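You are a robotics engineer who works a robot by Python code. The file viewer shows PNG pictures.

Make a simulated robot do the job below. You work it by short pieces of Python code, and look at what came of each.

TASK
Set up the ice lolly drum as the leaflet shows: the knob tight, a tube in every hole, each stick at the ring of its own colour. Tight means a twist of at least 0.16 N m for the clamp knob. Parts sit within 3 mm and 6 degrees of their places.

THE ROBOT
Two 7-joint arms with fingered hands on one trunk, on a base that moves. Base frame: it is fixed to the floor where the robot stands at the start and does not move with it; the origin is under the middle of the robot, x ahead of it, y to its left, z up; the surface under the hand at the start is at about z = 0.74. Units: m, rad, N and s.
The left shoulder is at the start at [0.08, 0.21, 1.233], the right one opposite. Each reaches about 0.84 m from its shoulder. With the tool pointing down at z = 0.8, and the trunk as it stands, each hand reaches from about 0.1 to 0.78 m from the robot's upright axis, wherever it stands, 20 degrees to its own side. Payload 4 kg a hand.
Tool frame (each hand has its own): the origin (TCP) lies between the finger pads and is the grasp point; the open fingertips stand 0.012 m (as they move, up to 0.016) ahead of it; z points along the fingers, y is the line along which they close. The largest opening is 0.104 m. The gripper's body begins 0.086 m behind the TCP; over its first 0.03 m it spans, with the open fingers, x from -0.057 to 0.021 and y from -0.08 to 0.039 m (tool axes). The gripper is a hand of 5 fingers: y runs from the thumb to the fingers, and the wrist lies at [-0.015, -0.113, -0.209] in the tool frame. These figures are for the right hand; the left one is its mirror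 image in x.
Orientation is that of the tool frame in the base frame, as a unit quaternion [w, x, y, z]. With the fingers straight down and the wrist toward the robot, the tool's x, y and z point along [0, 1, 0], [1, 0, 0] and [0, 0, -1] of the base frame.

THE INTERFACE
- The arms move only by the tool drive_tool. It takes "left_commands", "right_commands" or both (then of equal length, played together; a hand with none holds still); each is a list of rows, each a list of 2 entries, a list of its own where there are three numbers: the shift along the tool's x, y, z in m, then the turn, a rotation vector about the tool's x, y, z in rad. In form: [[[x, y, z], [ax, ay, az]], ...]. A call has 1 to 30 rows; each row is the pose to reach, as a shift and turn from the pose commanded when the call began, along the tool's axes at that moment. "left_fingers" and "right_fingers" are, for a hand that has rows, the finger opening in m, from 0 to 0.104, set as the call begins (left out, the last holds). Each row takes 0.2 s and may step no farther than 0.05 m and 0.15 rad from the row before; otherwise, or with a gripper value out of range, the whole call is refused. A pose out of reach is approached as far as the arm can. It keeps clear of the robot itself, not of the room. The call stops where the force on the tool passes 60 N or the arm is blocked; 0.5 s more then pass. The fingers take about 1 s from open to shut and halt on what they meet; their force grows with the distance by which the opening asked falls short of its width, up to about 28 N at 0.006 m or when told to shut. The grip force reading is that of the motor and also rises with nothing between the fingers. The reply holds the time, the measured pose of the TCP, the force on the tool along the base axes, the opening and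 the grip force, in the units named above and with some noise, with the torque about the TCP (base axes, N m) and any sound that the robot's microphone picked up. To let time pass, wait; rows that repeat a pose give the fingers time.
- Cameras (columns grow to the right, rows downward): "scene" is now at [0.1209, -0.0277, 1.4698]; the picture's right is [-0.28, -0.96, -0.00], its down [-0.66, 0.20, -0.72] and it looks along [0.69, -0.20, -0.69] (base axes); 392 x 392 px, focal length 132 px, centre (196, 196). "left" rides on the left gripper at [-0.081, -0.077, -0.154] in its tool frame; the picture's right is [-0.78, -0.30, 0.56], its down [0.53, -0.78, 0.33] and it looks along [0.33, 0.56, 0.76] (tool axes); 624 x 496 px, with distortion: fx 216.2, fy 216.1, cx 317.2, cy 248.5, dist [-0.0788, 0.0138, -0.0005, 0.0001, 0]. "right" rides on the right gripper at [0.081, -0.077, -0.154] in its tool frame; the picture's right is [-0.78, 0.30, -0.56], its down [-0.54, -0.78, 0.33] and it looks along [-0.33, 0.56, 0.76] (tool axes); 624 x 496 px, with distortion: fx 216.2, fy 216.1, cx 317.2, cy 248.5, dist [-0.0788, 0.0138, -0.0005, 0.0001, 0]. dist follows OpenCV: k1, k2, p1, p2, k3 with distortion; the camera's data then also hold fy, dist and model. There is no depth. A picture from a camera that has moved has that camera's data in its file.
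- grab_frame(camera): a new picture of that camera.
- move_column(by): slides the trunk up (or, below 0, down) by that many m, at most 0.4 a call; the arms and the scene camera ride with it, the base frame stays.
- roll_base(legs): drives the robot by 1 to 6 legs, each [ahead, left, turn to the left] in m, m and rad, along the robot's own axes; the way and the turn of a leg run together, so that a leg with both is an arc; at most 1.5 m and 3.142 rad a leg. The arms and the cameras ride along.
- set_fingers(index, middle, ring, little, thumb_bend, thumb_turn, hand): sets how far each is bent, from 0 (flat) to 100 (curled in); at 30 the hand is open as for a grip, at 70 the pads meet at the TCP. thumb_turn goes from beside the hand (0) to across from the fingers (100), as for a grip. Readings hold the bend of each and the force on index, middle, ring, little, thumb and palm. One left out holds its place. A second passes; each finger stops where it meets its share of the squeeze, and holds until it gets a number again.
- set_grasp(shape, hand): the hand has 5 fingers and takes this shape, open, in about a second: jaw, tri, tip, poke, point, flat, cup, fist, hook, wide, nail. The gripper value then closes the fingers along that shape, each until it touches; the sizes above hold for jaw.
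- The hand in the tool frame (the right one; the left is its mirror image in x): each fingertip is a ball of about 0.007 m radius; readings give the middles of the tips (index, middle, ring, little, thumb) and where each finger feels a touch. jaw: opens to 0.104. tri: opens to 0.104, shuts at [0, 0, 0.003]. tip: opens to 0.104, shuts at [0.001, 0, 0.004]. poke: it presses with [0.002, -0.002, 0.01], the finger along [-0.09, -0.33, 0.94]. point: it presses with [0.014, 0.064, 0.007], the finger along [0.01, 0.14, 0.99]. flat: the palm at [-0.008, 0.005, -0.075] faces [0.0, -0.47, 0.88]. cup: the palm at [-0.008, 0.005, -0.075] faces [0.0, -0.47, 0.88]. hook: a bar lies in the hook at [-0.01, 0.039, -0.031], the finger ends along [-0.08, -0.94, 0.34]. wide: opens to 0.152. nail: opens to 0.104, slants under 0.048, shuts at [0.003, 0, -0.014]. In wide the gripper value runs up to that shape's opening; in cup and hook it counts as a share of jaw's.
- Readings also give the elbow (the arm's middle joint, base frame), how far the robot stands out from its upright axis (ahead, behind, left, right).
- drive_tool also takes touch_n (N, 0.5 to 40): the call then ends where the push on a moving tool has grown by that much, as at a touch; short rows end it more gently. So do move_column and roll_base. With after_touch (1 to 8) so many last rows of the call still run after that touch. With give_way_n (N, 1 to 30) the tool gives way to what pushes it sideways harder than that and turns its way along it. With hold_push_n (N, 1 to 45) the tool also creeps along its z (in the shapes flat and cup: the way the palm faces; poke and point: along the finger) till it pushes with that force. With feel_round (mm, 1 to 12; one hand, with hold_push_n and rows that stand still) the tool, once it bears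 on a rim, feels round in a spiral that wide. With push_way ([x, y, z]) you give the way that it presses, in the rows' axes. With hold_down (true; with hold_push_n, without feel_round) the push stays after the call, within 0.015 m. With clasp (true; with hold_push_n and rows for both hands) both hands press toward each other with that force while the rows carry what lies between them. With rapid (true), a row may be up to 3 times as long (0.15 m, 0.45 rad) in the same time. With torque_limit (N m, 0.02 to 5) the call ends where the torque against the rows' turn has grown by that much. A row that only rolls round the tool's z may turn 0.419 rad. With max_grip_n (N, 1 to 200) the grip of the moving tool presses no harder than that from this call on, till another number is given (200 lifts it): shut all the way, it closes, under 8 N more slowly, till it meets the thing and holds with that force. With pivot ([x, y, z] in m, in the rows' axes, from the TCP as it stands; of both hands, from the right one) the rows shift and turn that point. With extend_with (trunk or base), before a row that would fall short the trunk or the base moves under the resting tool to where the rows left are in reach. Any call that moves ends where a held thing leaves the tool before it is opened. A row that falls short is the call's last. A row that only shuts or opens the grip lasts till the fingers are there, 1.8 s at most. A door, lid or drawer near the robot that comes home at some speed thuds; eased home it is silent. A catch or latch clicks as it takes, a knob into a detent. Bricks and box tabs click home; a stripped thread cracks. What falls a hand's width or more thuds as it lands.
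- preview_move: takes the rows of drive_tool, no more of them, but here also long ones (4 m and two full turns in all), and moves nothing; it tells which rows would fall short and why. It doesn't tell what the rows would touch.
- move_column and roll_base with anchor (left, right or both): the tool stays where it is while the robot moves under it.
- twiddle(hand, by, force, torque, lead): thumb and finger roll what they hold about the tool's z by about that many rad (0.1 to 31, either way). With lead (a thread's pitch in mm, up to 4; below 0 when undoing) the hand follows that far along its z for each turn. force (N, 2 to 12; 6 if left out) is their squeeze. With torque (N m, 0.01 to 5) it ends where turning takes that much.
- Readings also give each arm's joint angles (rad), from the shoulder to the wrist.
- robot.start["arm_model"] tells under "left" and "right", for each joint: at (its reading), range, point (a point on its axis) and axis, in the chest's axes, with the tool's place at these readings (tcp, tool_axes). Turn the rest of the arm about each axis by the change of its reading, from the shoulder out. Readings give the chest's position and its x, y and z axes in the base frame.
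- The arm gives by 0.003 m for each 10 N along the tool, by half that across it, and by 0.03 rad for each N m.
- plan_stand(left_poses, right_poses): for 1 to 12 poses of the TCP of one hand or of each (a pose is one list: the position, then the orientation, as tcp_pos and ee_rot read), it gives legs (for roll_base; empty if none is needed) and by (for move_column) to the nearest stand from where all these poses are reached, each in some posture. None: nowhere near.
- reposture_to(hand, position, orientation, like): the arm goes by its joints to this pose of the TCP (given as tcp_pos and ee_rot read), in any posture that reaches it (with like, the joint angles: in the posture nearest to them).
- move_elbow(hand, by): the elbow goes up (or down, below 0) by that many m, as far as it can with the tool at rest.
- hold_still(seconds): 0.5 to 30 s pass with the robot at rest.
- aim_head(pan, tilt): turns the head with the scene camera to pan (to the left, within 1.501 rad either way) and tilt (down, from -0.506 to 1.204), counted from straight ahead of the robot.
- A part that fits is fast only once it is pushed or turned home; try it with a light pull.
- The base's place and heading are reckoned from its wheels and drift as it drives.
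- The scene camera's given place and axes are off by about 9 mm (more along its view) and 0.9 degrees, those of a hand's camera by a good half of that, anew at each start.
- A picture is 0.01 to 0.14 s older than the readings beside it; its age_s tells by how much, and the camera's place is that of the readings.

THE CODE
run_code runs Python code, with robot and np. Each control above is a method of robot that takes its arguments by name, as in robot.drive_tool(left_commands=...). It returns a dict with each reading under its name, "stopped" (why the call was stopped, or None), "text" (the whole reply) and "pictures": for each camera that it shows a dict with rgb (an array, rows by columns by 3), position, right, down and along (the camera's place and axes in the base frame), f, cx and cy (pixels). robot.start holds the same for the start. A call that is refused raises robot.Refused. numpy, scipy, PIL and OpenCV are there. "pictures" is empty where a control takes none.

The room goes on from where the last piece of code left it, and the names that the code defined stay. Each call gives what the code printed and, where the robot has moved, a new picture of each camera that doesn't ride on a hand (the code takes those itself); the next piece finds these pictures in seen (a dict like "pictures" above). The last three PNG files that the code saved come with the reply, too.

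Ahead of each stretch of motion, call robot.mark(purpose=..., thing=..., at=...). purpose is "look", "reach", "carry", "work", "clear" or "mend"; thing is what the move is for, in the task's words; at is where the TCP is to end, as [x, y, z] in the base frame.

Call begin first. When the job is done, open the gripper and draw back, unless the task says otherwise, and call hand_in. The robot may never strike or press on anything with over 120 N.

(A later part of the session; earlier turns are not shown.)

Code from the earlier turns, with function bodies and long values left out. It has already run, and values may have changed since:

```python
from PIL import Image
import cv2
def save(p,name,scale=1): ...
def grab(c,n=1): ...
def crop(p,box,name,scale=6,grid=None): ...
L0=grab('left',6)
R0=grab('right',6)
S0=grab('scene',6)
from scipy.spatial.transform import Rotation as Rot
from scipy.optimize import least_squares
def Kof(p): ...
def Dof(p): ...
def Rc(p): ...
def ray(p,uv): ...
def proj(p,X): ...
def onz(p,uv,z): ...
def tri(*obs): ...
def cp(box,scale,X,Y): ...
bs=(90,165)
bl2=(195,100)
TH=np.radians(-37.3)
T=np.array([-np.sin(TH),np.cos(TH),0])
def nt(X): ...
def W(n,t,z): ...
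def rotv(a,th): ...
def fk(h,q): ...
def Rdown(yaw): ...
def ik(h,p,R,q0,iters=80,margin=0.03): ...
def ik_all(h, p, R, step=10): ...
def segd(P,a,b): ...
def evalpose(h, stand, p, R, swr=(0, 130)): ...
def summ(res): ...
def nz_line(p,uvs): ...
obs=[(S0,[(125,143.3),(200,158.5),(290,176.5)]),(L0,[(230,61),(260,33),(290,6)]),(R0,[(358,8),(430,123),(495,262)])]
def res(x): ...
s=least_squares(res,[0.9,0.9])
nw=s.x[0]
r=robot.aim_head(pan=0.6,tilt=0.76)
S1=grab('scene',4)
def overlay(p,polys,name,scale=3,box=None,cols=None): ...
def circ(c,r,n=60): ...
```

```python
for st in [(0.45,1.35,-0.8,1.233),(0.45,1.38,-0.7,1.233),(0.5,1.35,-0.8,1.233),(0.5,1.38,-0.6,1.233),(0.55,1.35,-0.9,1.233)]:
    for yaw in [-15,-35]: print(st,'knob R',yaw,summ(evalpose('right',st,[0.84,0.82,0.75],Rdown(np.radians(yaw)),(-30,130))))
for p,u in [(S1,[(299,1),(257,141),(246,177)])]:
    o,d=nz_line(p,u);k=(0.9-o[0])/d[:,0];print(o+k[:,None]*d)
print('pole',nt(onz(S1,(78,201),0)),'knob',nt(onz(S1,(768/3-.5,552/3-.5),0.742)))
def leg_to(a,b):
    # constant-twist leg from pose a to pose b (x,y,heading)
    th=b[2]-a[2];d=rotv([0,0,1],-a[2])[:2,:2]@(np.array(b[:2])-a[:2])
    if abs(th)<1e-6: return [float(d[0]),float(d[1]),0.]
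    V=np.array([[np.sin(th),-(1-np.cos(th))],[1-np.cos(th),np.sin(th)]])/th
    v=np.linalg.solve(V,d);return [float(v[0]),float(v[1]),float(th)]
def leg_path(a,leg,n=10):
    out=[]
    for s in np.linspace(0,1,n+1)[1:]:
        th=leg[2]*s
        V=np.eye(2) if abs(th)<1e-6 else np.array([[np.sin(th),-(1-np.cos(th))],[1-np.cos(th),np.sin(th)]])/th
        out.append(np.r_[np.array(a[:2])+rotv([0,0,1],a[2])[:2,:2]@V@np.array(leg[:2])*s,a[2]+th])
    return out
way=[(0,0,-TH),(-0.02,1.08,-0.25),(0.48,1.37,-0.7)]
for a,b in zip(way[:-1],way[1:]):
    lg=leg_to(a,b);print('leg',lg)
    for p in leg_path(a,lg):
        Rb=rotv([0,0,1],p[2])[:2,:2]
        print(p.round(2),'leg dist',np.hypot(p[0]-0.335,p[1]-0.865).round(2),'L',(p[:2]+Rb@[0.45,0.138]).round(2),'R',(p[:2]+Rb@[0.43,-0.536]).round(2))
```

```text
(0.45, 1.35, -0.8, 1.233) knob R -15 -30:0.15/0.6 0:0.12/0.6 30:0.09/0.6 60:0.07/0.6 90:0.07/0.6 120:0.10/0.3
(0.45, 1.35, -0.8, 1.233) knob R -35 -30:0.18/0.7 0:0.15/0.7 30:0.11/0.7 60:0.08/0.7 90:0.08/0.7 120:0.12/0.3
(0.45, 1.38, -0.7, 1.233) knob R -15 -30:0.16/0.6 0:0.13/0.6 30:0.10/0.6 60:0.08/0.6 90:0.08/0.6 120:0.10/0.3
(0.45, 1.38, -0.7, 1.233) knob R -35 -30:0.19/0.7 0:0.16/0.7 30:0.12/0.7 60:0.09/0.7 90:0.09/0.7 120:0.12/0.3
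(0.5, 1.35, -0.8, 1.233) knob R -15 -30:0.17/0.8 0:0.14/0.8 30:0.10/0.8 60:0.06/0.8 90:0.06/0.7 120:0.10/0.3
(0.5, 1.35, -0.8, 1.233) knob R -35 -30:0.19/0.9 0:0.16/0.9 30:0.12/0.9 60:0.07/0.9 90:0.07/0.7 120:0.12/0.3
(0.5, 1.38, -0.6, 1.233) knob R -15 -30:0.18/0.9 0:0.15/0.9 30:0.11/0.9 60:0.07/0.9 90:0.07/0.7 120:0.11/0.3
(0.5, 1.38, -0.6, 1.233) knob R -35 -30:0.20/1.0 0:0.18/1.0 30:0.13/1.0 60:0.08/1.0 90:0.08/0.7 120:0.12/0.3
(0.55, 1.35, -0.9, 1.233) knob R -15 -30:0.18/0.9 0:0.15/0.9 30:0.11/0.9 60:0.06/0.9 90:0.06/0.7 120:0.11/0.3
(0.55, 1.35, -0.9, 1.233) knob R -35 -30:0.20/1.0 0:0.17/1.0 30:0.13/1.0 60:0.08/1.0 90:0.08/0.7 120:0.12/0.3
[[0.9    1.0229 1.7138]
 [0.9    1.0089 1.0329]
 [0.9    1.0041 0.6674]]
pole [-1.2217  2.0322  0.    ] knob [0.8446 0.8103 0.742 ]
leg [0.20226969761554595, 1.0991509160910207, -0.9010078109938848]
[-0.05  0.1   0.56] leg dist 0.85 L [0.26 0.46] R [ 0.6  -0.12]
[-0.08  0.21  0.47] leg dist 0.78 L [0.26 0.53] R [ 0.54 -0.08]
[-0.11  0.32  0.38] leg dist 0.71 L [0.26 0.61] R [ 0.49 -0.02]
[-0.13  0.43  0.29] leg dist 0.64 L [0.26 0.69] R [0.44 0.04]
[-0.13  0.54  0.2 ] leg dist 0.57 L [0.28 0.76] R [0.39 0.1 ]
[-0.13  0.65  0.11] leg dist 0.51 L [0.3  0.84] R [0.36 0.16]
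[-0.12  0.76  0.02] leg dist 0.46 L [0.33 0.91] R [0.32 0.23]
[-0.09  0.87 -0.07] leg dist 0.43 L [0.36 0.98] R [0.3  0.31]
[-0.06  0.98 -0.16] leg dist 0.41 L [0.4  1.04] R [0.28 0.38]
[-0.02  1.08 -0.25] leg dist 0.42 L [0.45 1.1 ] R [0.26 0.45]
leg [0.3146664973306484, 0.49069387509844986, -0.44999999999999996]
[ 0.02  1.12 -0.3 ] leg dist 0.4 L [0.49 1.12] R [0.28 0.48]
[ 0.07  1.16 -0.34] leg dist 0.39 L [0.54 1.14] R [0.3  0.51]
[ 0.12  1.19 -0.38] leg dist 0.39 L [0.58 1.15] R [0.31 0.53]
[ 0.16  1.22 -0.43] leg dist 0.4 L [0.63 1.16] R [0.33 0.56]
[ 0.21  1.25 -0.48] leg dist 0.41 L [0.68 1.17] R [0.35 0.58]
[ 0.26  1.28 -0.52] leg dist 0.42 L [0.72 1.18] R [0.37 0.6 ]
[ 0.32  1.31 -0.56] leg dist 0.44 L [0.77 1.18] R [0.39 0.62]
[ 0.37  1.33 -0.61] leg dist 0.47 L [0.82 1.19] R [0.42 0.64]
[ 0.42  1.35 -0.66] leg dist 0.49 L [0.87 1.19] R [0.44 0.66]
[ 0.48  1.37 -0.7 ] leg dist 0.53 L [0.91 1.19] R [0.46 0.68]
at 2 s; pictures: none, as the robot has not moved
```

```python
from scipy.spatial.transform import Slerp
LAST={}
def q2R(q): return Rot.from_quat([q[1],q[2],q[3],q[0]]).as_matrix()
def R2q(R): q=Rot.from_matrix(R).as_quat();return [float(q[3]),float(q[0]),float(q[1]),float(q[2])]
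def avgR(Rs):
    u,s,v=np.linalg.svd(np.mean(Rs,0));return u@v
def grab(c,n=4):
    rs=[robot.grab_frame(camera=c) for i in range(n)]
    ps=[r['pictures'][c] for r in rs]
    p=dict(ps[-1]); p['rgb']=np.mean([q['rgb'].astype(float) for q in ps],0).round().astype(np.uint8)
    for k in ['position','right','down','along']: p[k]=np.mean([q[k] for q in ps],0)
    p['cam']=c;p['rs']=[{k:v for k,v in r.items() if k not in('pictures','text')} for r in rs]
    return p
g=grab('right',3);print(g['rs'][0].keys())
def pose(h,r=None):
    r=r or LAST['r'];return np.array(r[h+'_tcp_pos']),q2R(r[h+'_ee_rot'])
def show(r,hs=('left','right')):
    LAST['r']=r
    print('t',r['t'],'stopped',r['stopped'],'base',r['robot x, y, heading'],'chest z',r['chest position'][2])
    for h in hs:
        p,R=pose(h,r)
        print(' ',h,'tcp',p,'nt',nt(p),'yaw_t %.1f'%np.degrees(np.arctan2(R[1,1],R[0,1])-TH),'z-axis',R[:,2].round(3),'F',r[h+'_contact_force'],'M',r[h+'_moment'],'w',r[h+'_gripper_width'],'g',r[h+'_gripper_force'])
        print('     q',r[h+'_joint angles'],'elbow nt',nt(np.array(r[h+'_elbow'])).round(3),'ff',r[h+'_finger forces'])
    known=set(robot.start.keys())
    for k in r:
        if k not in known: print('  *',k,':',r[k])
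    return r
def path_rows(p0,R0,wps,v=0.04,w=0.12,n=None,blend=True):
    # smooth path through waypoints [(p,R),...] as rows relative to (p0,R0)
    P_=[p0]+[np.array(a[0],float) for a in wps];Rs=[R0]+[a[1] for a in wps]
    L=[max(np.linalg.norm(P_[i+1]-P_[i])/v,Rot.from_matrix(Rs[i].T@Rs[i+1]).magnitude()/w,1e-3) for i in range(len(wps))]
    cs=np.r_[0,np.cumsum(L)]
    if n is None: n=int(np.ceil(cs[-1]))+(2 if cs[-1]>2 else 1 if cs[-1]>0.6 else 0)
    sp=np.ones(n)
    if n>=5: sp[[0,-1]]=0.35;sp[[1,-2]]=0.75
    elif n>=3: sp[[0,-1]]=0.55
    s=np.cumsum(sp)/sp.sum()*cs[-1];s[-1]=cs[-1]
    sl=Slerp(cs,Rot.from_matrix(Rs));Pa=np.array(P_)
    pts=np.array([np.interp(s,cs,Pa[:,k]) for k in range(3)]).T
    if blend and len(wps)>1 and n>3:
        e=np.r_[[p0],pts];pts[:-1]=0.25*e[:-2]+0.5*e[1:-1]+0.25*e[2:]
    return [[(R0.T@(p-p0)).tolist(),Rot.from_matrix(R0.T@sl(min(x,cs[-1])).as_matrix()).as_rotvec().tolist()] for p,x in zip(pts,s)]
def go(h,wps,fingers=None,v=0.04,w=0.12,preview=False,n=None,hold=0,**kw):
    p0,R0=pose(h)
    rows=path_rows(p0,R0,wps,v,w,n);rows+=[rows[-1]]*hold
    if preview: print(len(rows),robot.preview_move(**{h+'_commands':rows})['text']);return
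    a={h+'_commands':rows};a.update(kw)
    if fingers is not None:a[h+'_fingers']=float(fingers)
    return show(robot.drive_tool(**a),(h,))
def Rt(yaw_deg,tilt_deg=0): # yaw from the table's normal; tilt: fingers swung forward
    return Rdown(TH+np.radians(yaw_deg))@rotv([1,0,0],-np.radians(tilt_deg))
LAST['r']=r
print(Rt(37.3,20))
go('right',[([0.38,-0.18,1.08],Rt(37.3,25))],preview=True)
```

```text
dict_keys(['stopped', 'taken'])
[[ 0.      0.9397  0.342 ]
 [ 1.      0.      0.    ]
 [ 0.      0.342  -0.9397]]
12 right hand would fall short: row 9, 10, 11, 12 (row 9: the arm would meet the robot's body; short by 0.003 m and 0.0 rad; the last pose is in reach with the trunk moved by 0.1 m; with extend_with the robot looks for a place from which the rows are in reach)
right fingertips at the last pose, as now bent (base frame): [[0.433, -0.172, 1.102], [0.435, -0.189, 1.102], [0.433, -0.206, 1.106], [0.423, -0.221, 1.122], [0.327, -0.178, 1.054]]
at 2 s; pictures: scene
```

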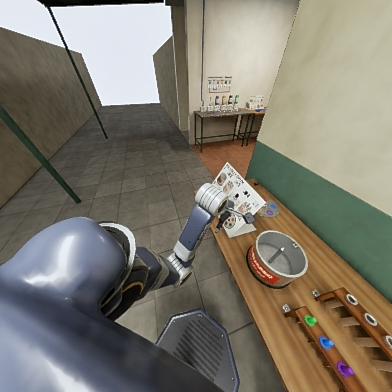

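```python
go('right',[([0.46,-0.2,1.07],Rt(37.3,15))],preview=True)
way=[(0,0,-TH),(-0.02,1.2,-0.2),(0.48,1.38,-0.7)]
for a,b in zip(way[:-1],way[1:]):
    lg=leg_to(a,b);print('leg',lg)
    for p in leg_path(a,lg):
        Rb=rotv([0,0,1],p[2])[:2,:2]
        print(p.round(2),'leg dist',np.hypot(p[0]-0.335,p[1]-0.865).round(2),'L',(p[:2]+Rb@[0.45,0.138]).round(2),'R',(p[:2]+Rb@[0.46,-0.2]).round(2),'Relb',(p[:2]+Rb@[0.17,-0.35]).round(2))
```

```text
11 every row is in reach
right fingertips at the last pose, as now bent (base frame): [[0.516, -0.192, 1.083], [0.518, -0.209, 1.082], [0.516, -0.226, 1.086], [0.51, -0.241, 1.104], [0.403, -0.198, 1.054]]
leg [0.2564934931848334, 1.2102815984194848, -0.8510078109938848]
[-0.05  0.11  0.57] leg dist 0.84 L [0.26 0.47] R [0.45 0.19] Relb [ 0.28 -0.09]
[-0.09  0.23  0.48] leg dist 0.76 L [0.25 0.56] R [0.41 0.27] Relb [ 0.23 -0.  ]
[-0.11  0.35  0.4 ] leg dist 0.68 L [0.25 0.65] R [0.39 0.34] Relb [0.18 0.09]
[-0.13  0.47  0.31] leg dist 0.61 L [0.25 0.74] R [0.37 0.42] Relb [0.14 0.19]
[-0.14  0.6   0.23] leg dist 0.54 L [0.27 0.83] R [0.35 0.51] Relb [0.1  0.29]
[-0.14  0.72  0.14] leg dist 0.49 L [0.29 0.92] R [0.35 0.59] Relb [0.08 0.4 ]
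[-0.12  0.84  0.06] leg dist 0.46 L [0.32 1.01] R [0.35 0.67] Relb [0.07 0.5 ]
[-0.1   0.97 -0.03] leg dist 0.45 L [0.36 1.09] R [0.36 0.75] Relb [0.06 0.61]
[-0.06  1.08 -0.11] leg dist 0.46 L [0.4  1.17] R [0.37 0.83] Relb [0.06 0.72]
[-0.02  1.2  -0.2 ] leg dist 0.49 L [0.45 1.25] R [0.39 0.91] Relb [0.08 0.82]
leg [0.3758324605606707, 0.3835460501751831, -0.49999999999999994]
[ 0.03  1.23 -0.25] leg dist 0.48 L [0.5  1.25] R [0.42 0.92] Relb [0.1  0.85]
[ 0.07  1.26 -0.3 ] leg dist 0.47 L [0.54 1.25] R [0.45 0.93] Relb [0.13 0.87]
[ 0.12  1.28 -0.35] leg dist 0.47 L [0.59 1.26] R [0.48 0.93] Relb [0.16 0.89]
[ 0.17  1.3  -0.4 ] leg dist 0.47 L [0.64 1.25] R [0.51 0.94] Relb [0.19 0.91]
[ 0.22  1.32 -0.45] leg dist 0.47 L [0.68 1.25] R [0.55 0.94] Relb [0.22 0.93]
[ 0.27  1.34 -0.5 ] leg dist 0.48 L [0.73 1.24] R [0.58 0.94] Relb [0.25 0.95]
[ 0.32  1.35 -0.55] leg dist 0.49 L [0.78 1.24] R [0.61 0.94] Relb [0.28 0.97]
[ 0.37  1.36 -0.6 ] leg dist 0.5 L [0.82 1.22] R [0.64 0.94] Relb [0.32 0.98]
[ 0.43  1.37 -0.65] leg dist 0.52 L [0.87 1.21] R [0.67 0.94] Relb [0.35 0.99]
[ 0.48  1.38 -0.7 ] leg dist 0.54 L [0.91 1.2 ] R [0.7  0.93] Relb [0.38 1.  ]
at 2 s; pictures: scene
```

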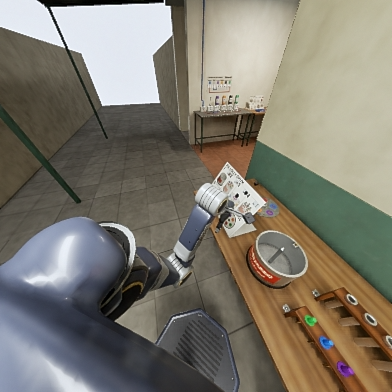

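```python
robot.mark(purpose='reach',thing='the clamp knob',at=[0.46,-0.2,1.07])
r=go('right',[([0.46,-0.2,1.07],Rt(37.3,15))],fingers=0.06)
R1=grab('right',6);save(R1,'a.png',2)
print(r['text'])
```

```text
t 4.8 stopped None base [-0.0012, 0.0004, -0.002] chest z 1.2337
  right tcp [ 0.4589 -0.1995  1.0689] nt [0.4859 0.1194 1.0689] yaw_t 37.3 z-axis [ 0.259  0.004 -0.966] F [0.3, 0.0, -0.7] M [-0.01, 0.0, 0.02] w 0.06 g 0.0
     q [0.829, 0.714, -0.922, 2.285, 0.367, -1.752, 0.499] elbow nt [ 0.373 -0.166  1.001] ff [0.0, 0.1, 0.0, 0.1, 0.0, 0.0]
  * right joints allow a turn about the tool's z of : [0.349, -4.014]
t: 4.8
left_tcp_pos: [0.4507, 0.1388, 1.0218]
left_ee_rot: [-0.001, 0.707, 0.707, 0.0]
left_contact_force: [0.6, -0.9, -0.9]
left_moment: [0.03, 0.06, -0.01]
left_gripper_width: 0.1038
left_gripper_force: 0.0
left_shape: jaw
left_bend: [30.0, 30.0, 30.0, 30.0, 30.0, 97.0]
left_finger forces: [0.0, 0.0, 0.0, 0.0, 0.0, 0.1]
left_fingertips: [[-0.0068, 0.058, 0.0039], [0.0114, 0.0585, 0.0039], [0.0278, 0.0601, -0.0001], [0.0435, 0.0563, -0.0183], [0.0003, -0.0587, 0.0022]]
left_joint angles: [-0.106, 0.513, -0.12, 2.112, -0.087, -1.99, 0.169]
left_elbow: [0.212, 0.1985, 0.9634]
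right_tcp_pos: [0.4589, -0.1995, 1.0689]
right_ee_rot: [0.091, 0.701, 0.701, 0.094]
right_contact_force: [0.3, 0.0, -0.7]
right_moment: [-0.01, 0.0, 0.02]
right_gripper_width: 0.06
right_gripper_force: 0.0
right_shape: jaw
right_bend: [47.0, 47.0, 47.0, 46.0, 47.0, 100.0]
right_finger forces: [0.0, 0.1, 0.0, 0.1, 0.0, 0.0]
right_fingertips: [[0.006, 0.0374, 0.0045], [-0.0108, 0.0376, 0.0035], [-0.0273, 0.0374, -0.0001], [-0.0412, 0.0398, -0.0115], [-0.0003, -0.0375, 0.0029]]
right_joint angles: [0.829, 0.714, -0.922, 2.285, 0.367, -1.752, 0.499]
right_elbow: [0.1959, -0.3584, 1.0013]
right joints allow a turn about the tool's z of: [0.349, -4.014]
trunk travel left (down, up): [-0.608, 0.232]
robot x, y, heading: [-0.0012, 0.0004, -0.002]
stands out: [0.527, 0.27, 0.281, 0.428]
chest position: [0.0029, 0.0003, 1.2337]
chest axes: [[1.0, 0.0, -0.0022], [0.0, 1.0, 0.0004], [0.0022, -0.0004, 1.0]]
head pan, tilt: [0.599, 0.759]
at 5 s; pictures: scene, a.png
```

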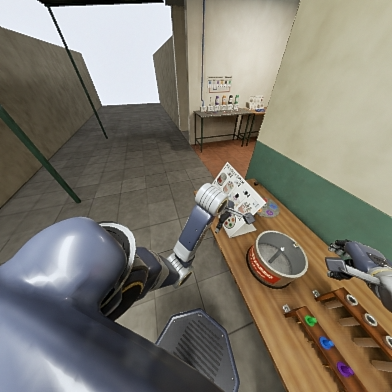

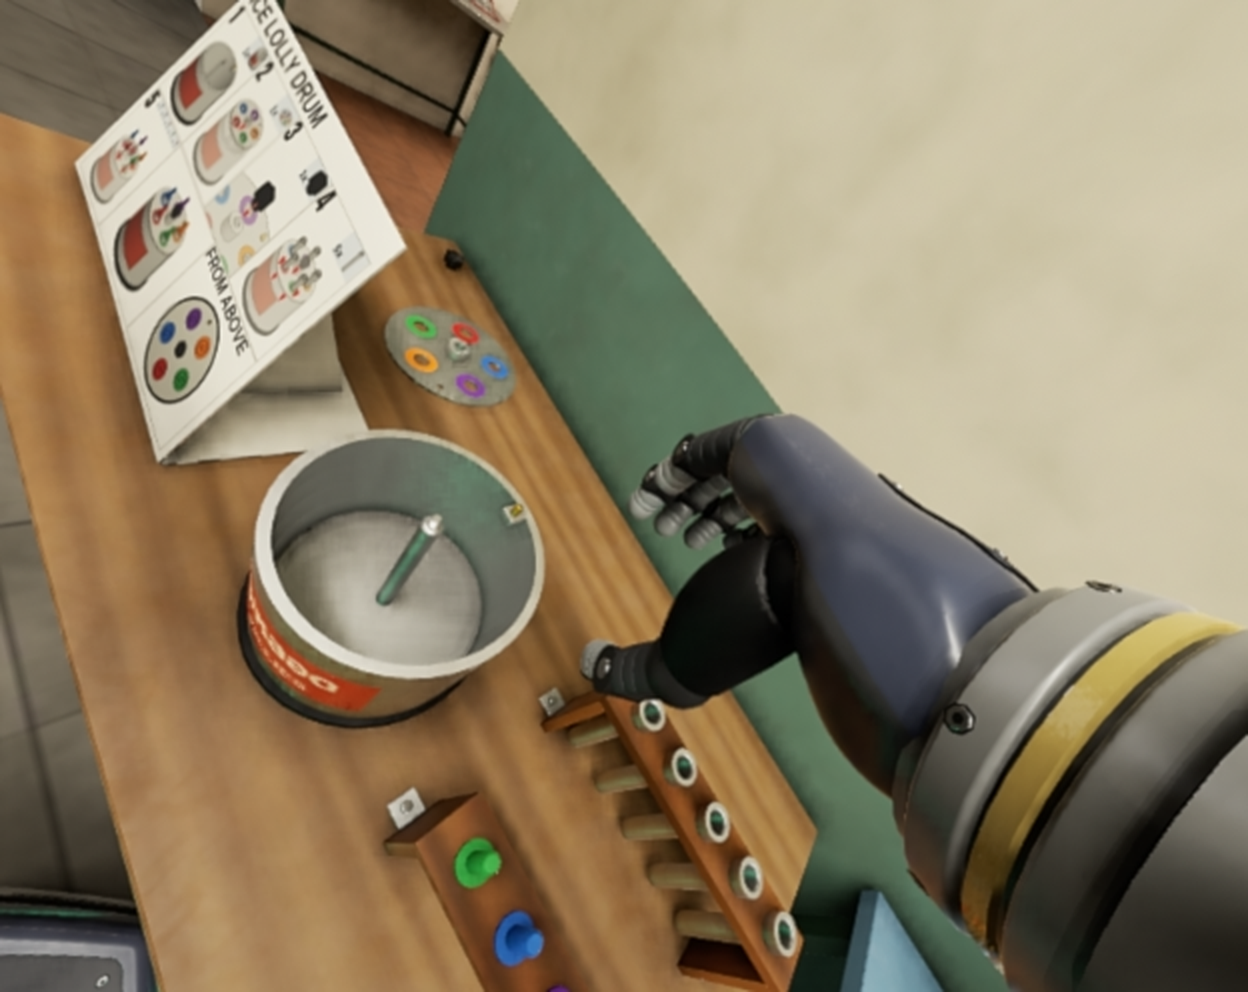

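```python
def plane_view(p,O,U,V,w,h,name,flags=cv2.INTER_CUBIC):
    gx,gy=np.meshgrid((np.arange(w)+.5)/w,(np.arange(h)+.5)/h)
    X=O+gx[...,None]*U+gy[...,None]*V
    uv=proj(p,X.reshape(-1,3)).reshape(h,w,2).astype(np.float32)
    im=cv2.remap(p['rgb'],uv[...,0],uv[...,1],flags)
    if name: Image.fromarray(im).save(name)
    return im
tr=tri((L0,cp(bl2,6,876,66)),(R1,(202.5,122)),(S0,cp(bs,7,470,195)));br_=tri((L0,cp(bl2,6,1115,986)),(R1,(79,231)));print(nt(tr[0]),tr[1],nt(br_[0]),br_[1])
plane_view(R1,tr[0]+0.42*T,-0.43*T,br_[0]-tr[0],1290,950,'a.png')
crop(R1,(180,110,280,215),'b.png',10,10)
crop(R1,(180,330,420,496),'c.png',5,10)
```

```text
[0.5359 0.4383 0.991 ] [array([ 0.1, -2.3]), array([-3.4,  2.7]), array([-0.2, -0.8])] [0.3811 0.4516 0.7114] [array([-0.6, -1.3]), array([-1.6,  1.2])]
at 5 s; pictures: a.png, b.png, c.png
```

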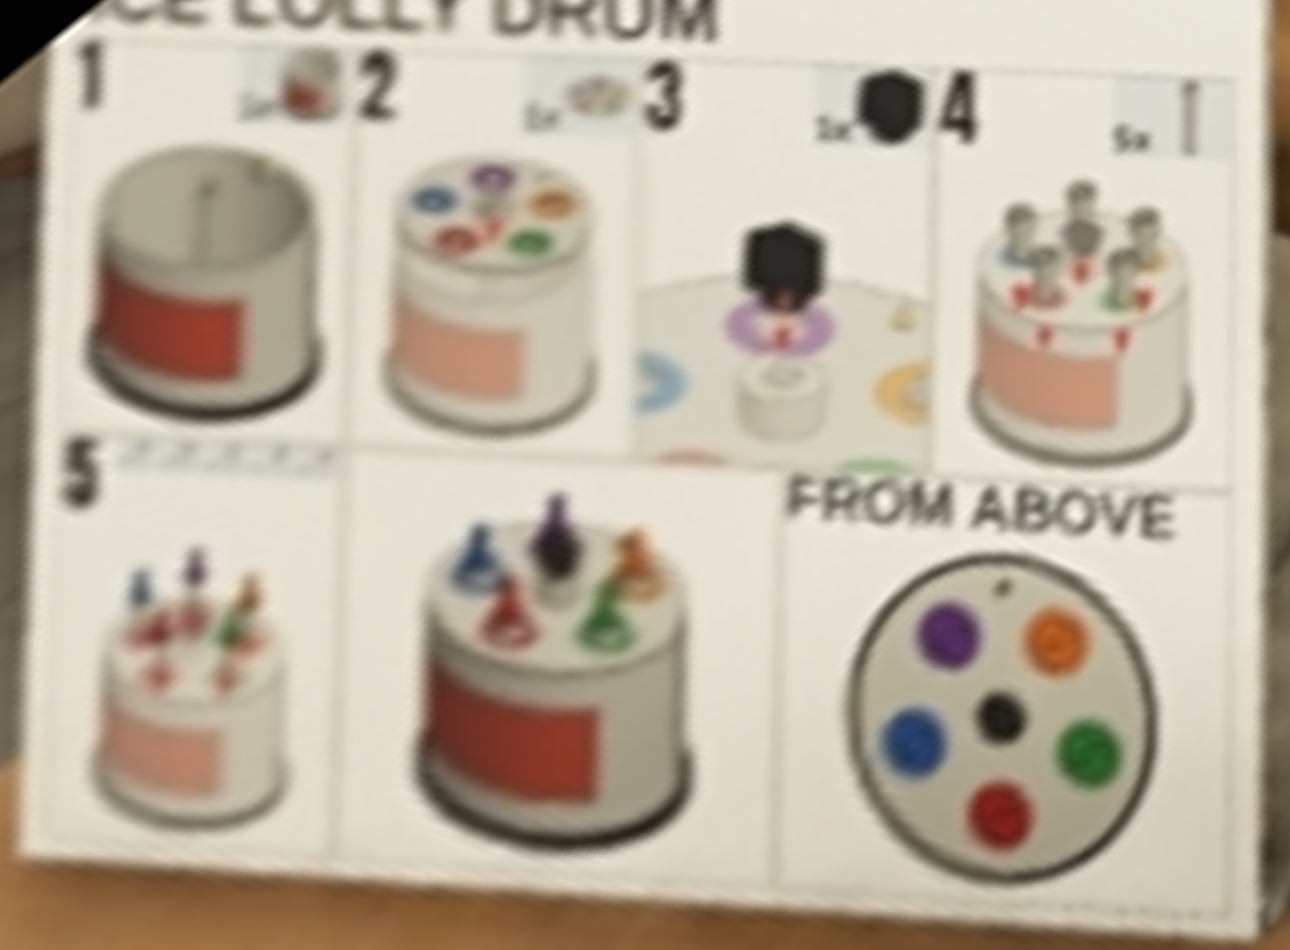

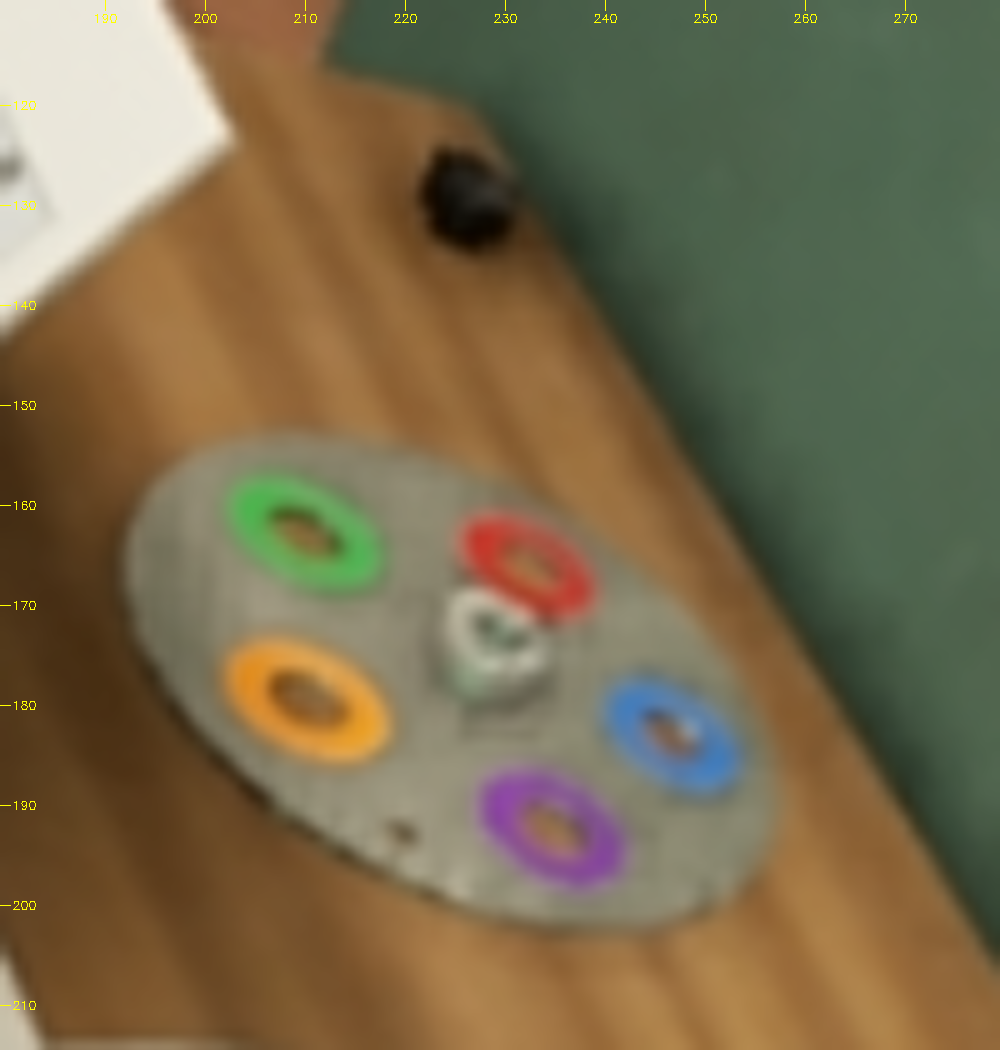

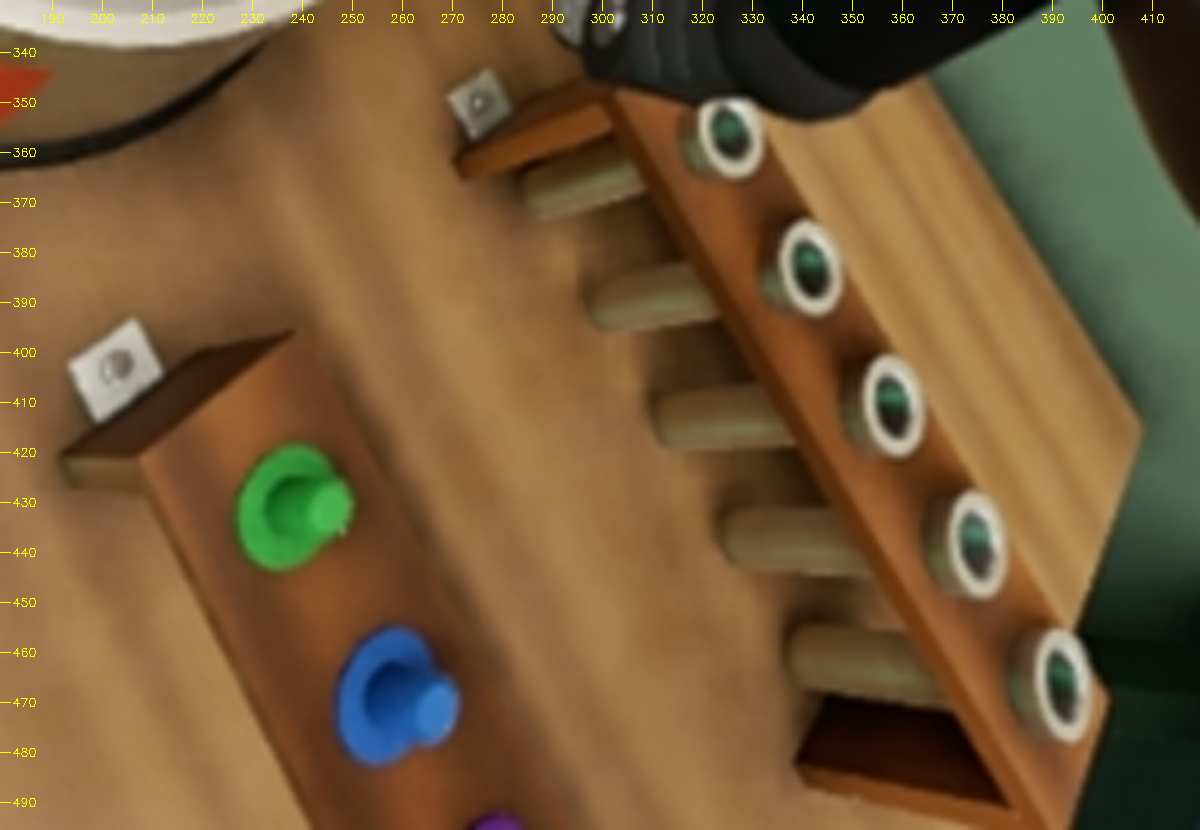

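```python
def base_t(r=None):
    r=r or LAST['r'];x,y,h=r['robot x, y, heading'];p=nt(np.array([x,y,0.]));return np.array([p[0],p[1],h-TH])
robot.mark(purpose='reach',thing='the clamp knob',at=W(0.70,0.93,1.07).tolist())
r=show(robot.roll_base(legs=[leg_to(base_t(),(-0.02,1.2,-0.2))]))
print(base_t())
R2=grab('right',4);L2=grab('left',4);S2=grab('scene',4);save(R2,'a.png',2);save(L2,'b.png',2)
```

```text
t 10.9 stopped None base [0.7339, 0.9646, -0.882] chest z 1.2334
  left tcp [1.1287 0.7055 1.0208] nt [0.4703 1.2452 1.0208] yaw_t -13.4 z-axis [ 0.  0. -1.] F [0.3, -0.7, 0.2] M [0.0, -0.01, 0.0] w 0.1038 g 0.1
     q [-0.106, 0.511, -0.12, 2.114, -0.087, -1.99, 0.168] elbow nt [0.25  1.36  0.963] ff [0.0, 0.0, 0.0, 0.1, 0.0, 0.0]
  right tcp [0.8731 0.484  1.07  ] nt [0.4012 0.9141 1.07  ] yaw_t -13.4 z-axis [ 0.165 -0.198 -0.966] F [0.1, 0.6, 0.7] M [0.03, 0.0, 0.0] w 0.06 g 0.0
     q [0.831, 0.712, -0.922, 2.285, 0.365, -1.751, 0.497] elbow nt [0.105 0.817 0.998] ff [0.0, 0.0, 0.1, 0.0, 0.1, 0.0]
  * cut short : leg 1
[-0.0007  1.212  -0.231 ]
at 11 s; pictures: scene, a.png, b.png
```

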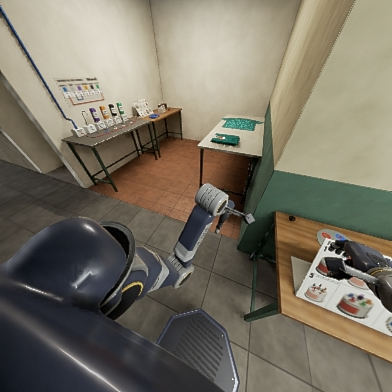

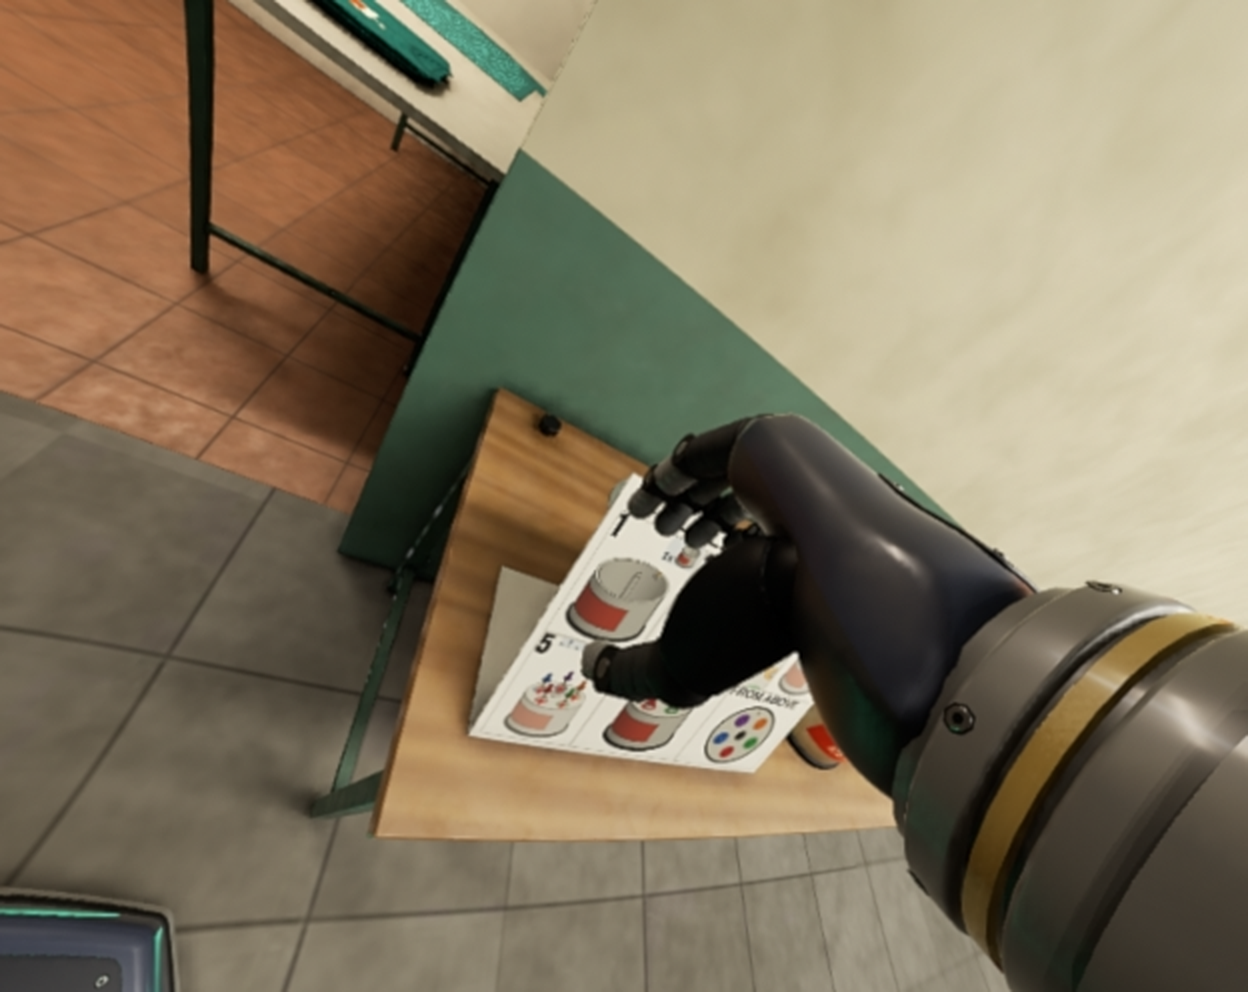

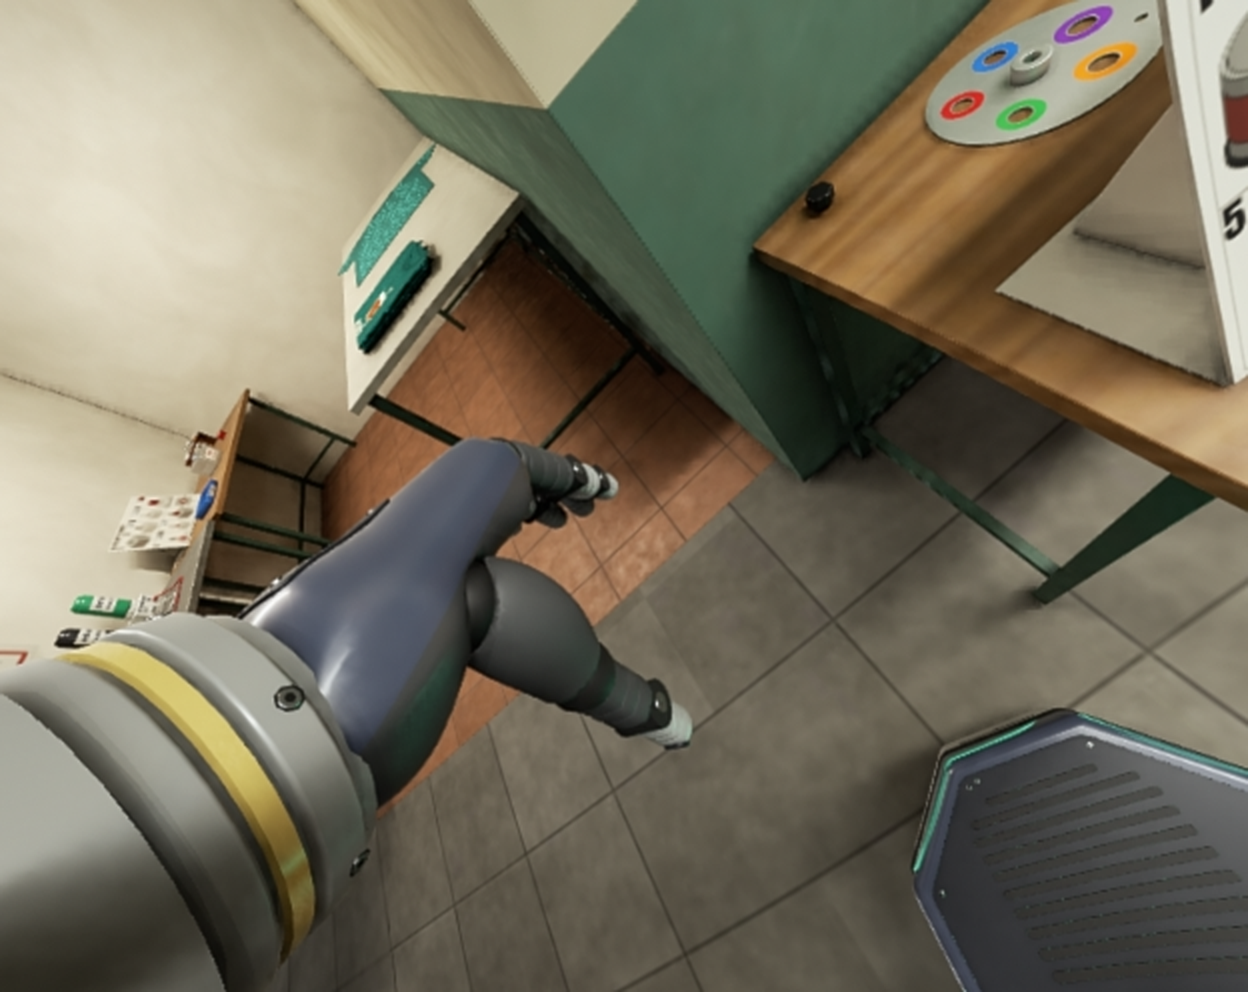

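```python
print(r['text'])
def h2(x,y,s=2): return (x/s-.5,y/s-.5)
for name,a,b in [('wall foot',(805,479),(339,551)),('wall stripe',(548,108),(521,150)),('table BL',(754,246),(498,388)),('knob',(819,197),(549,425)),('flap',(996,290),(502,567)),('leaf BL',(1232,383),(471,735)),('leg',(1040,600),(313,812))]:
    X,e=tri((L2,h2(*a)),(R2,h2(*b)));print(name,nt(X),e)
print('leaf TL',nt(onz(R2,h2(636,473),0.995)))
crop(L2,(370,0,600,140),'a.png',6,10);crop(R2,(235,185,325,245),'b.png',12,10);crop(R2,(230,260,420,400),'c.png',7,10)
```

```text
t: 10.9
left_tcp_pos: [1.1287, 0.7055, 1.0208]
left_ee_rot: [0.0, 0.942, 0.336, 0.0]
left_contact_force: [0.3, -0.7, 0.2]
left_moment: [0.0, -0.01, 0.0]
left_gripper_width: 0.1038
left_gripper_force: 0.1
left_shape: jaw
left_bend: [30.0, 30.0, 30.0, 30.0, 30.0, 97.0]
left_finger forces: [0.0, 0.0, 0.0, 0.1, 0.0, 0.0]
left_fingertips: [[-0.0068, 0.058, 0.0039], [0.0114, 0.0585, 0.0039], [0.0278, 0.0601, -0.0001], [0.0435, 0.0563, -0.0183], [0.0003, -0.0587, 0.0022]]
left_joint angles: [-0.106, 0.511, -0.12, 2.114, -0.087, -1.99, 0.168]
left_elbow: [1.0228, 0.9307, 0.9626]
right_tcp_pos: [0.8731, 0.484, 1.07]
right_ee_rot: [0.122, 0.934, 0.334, 0.045]
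right_contact_force: [0.1, 0.6, 0.7]
right_moment: [0.03, 0.0, 0.0]
right_gripper_width: 0.06
right_gripper_force: 0.0
right_shape: jaw
right_bend: [47.0, 47.0, 47.0, 46.0, 47.0, 100.0]
right_finger forces: [0.0, 0.0, 0.1, 0.0, 0.1, 0.0]
right_fingertips: [[0.006, 0.0374, 0.0045], [-0.0108, 0.0376, 0.0035], [-0.0273, 0.0374, -0.0001], [-0.0412, 0.0398, -0.0115], [-0.0003, -0.0375, 0.0029]]
right_joint angles: [0.831, 0.712, -0.922, 2.285, 0.365, -1.751, 0.497]
right_elbow: [0.5784, 0.5861, 0.9977]
trunk travel left (down, up): [-0.608, 0.232]
robot x, y, heading: [0.7339, 0.9646, -0.882]
stands out: [0.526, 0.27, 0.283, 0.426]
chest position: [0.7374, 0.9633, 1.2334]
chest axes: [[0.6339, -0.7734, -0.0024], [0.7734, 0.6339, -0.0012], [0.0024, -0.0011, 1.0]]
head pan, tilt: [0.599, 0.759]
cut short: leg 1
wall foot [ 0.9874  1.0419 -0.1213] [array([-0.3, -0.6]), array([-0.5,  0.5])]
wall stripe [0.9758 1.0369 1.0304] [array([-1.5, -1.9]), array([-0.9,  1.7])]
table BL [0.9519 0.9064 0.6964] [array([-0.7, -1.2]), array([-0.7,  0.9])]
knob [0.9092 0.8046 0.7069] [array([-0.8, -1.5]), array([-0.8,  1. ])]
flap [0.6096 0.8402 0.6937] [array([-0.8, -1.4]), array([-0.8,  1.1])]
leaf BL [0.4026 0.8429 0.6902] [array([-1. , -1.1]), array([-0.6,  1. ])]
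leg [ 0.361   0.8877 -0.1486] [array([-0.3, -0.6]), array([-0.5,  0.7])]
leaf TL [0.5552 0.8461 0.995 ]
at 11 s; pictures: a.png, b.png, c.png
```

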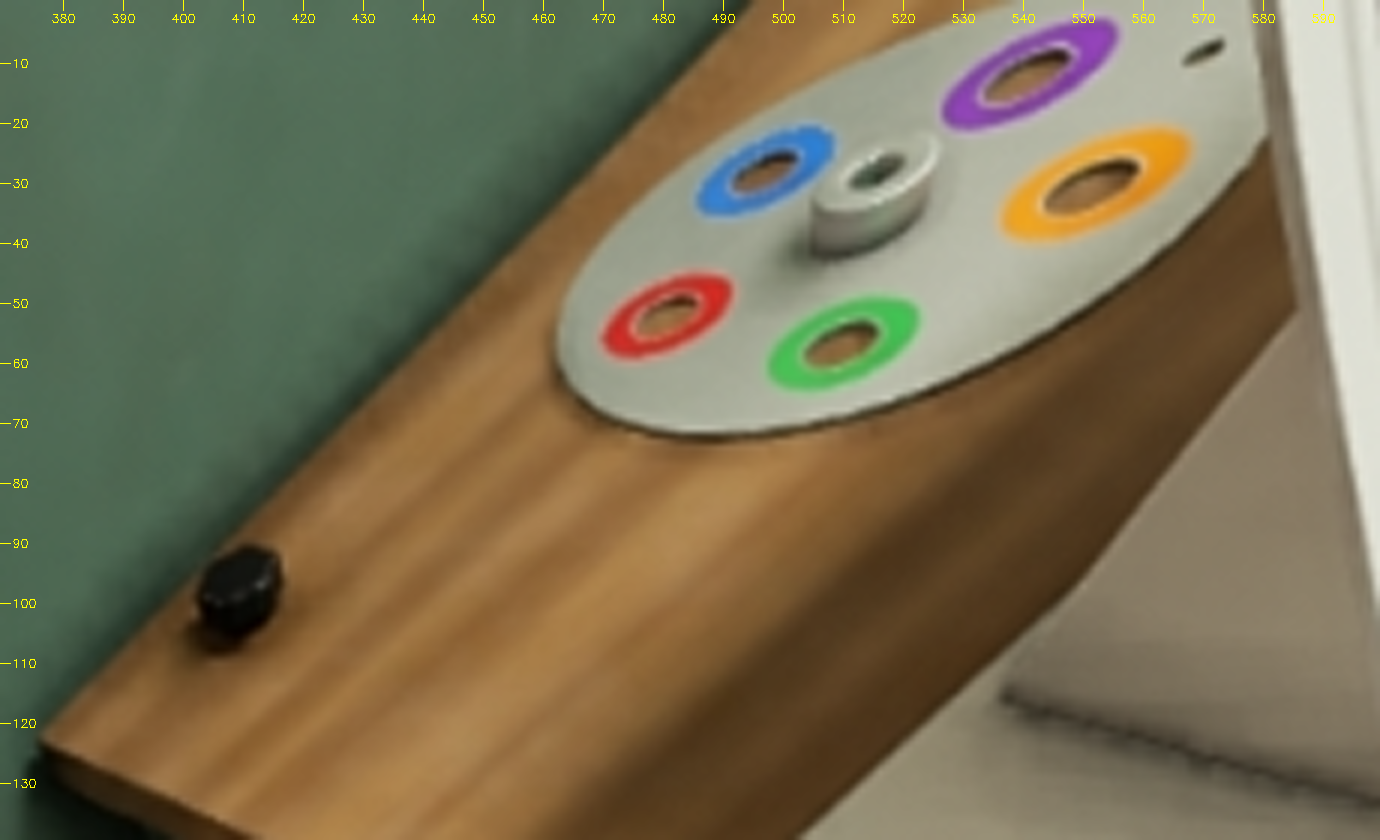

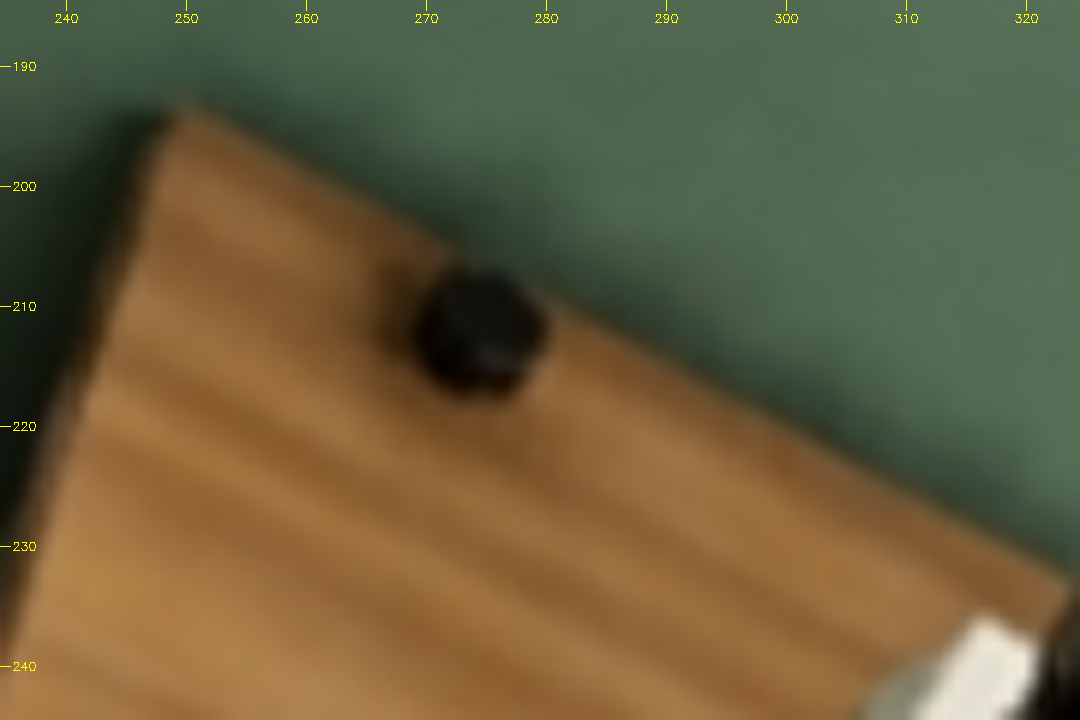

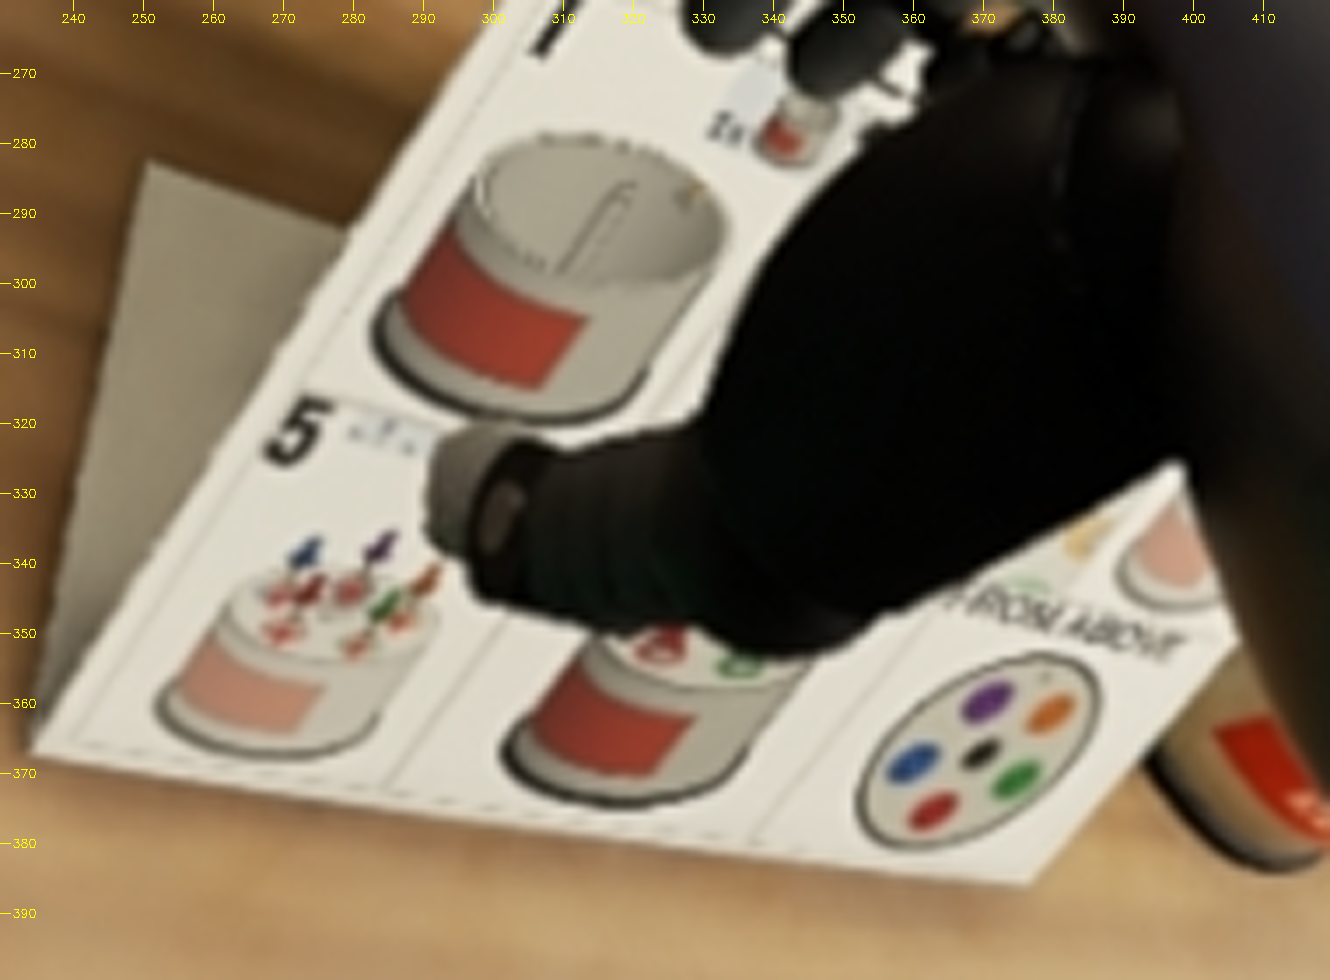

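```python
crop(S2,(225,160,392,345),'a.png',7,10);crop(S1,(200,150,392,392),'b.png',5,10);crop(R1,(110,200,290,370),'c.png',7,10)
```

```text
at 11 s; pictures: a.png, b.png, c.png
```

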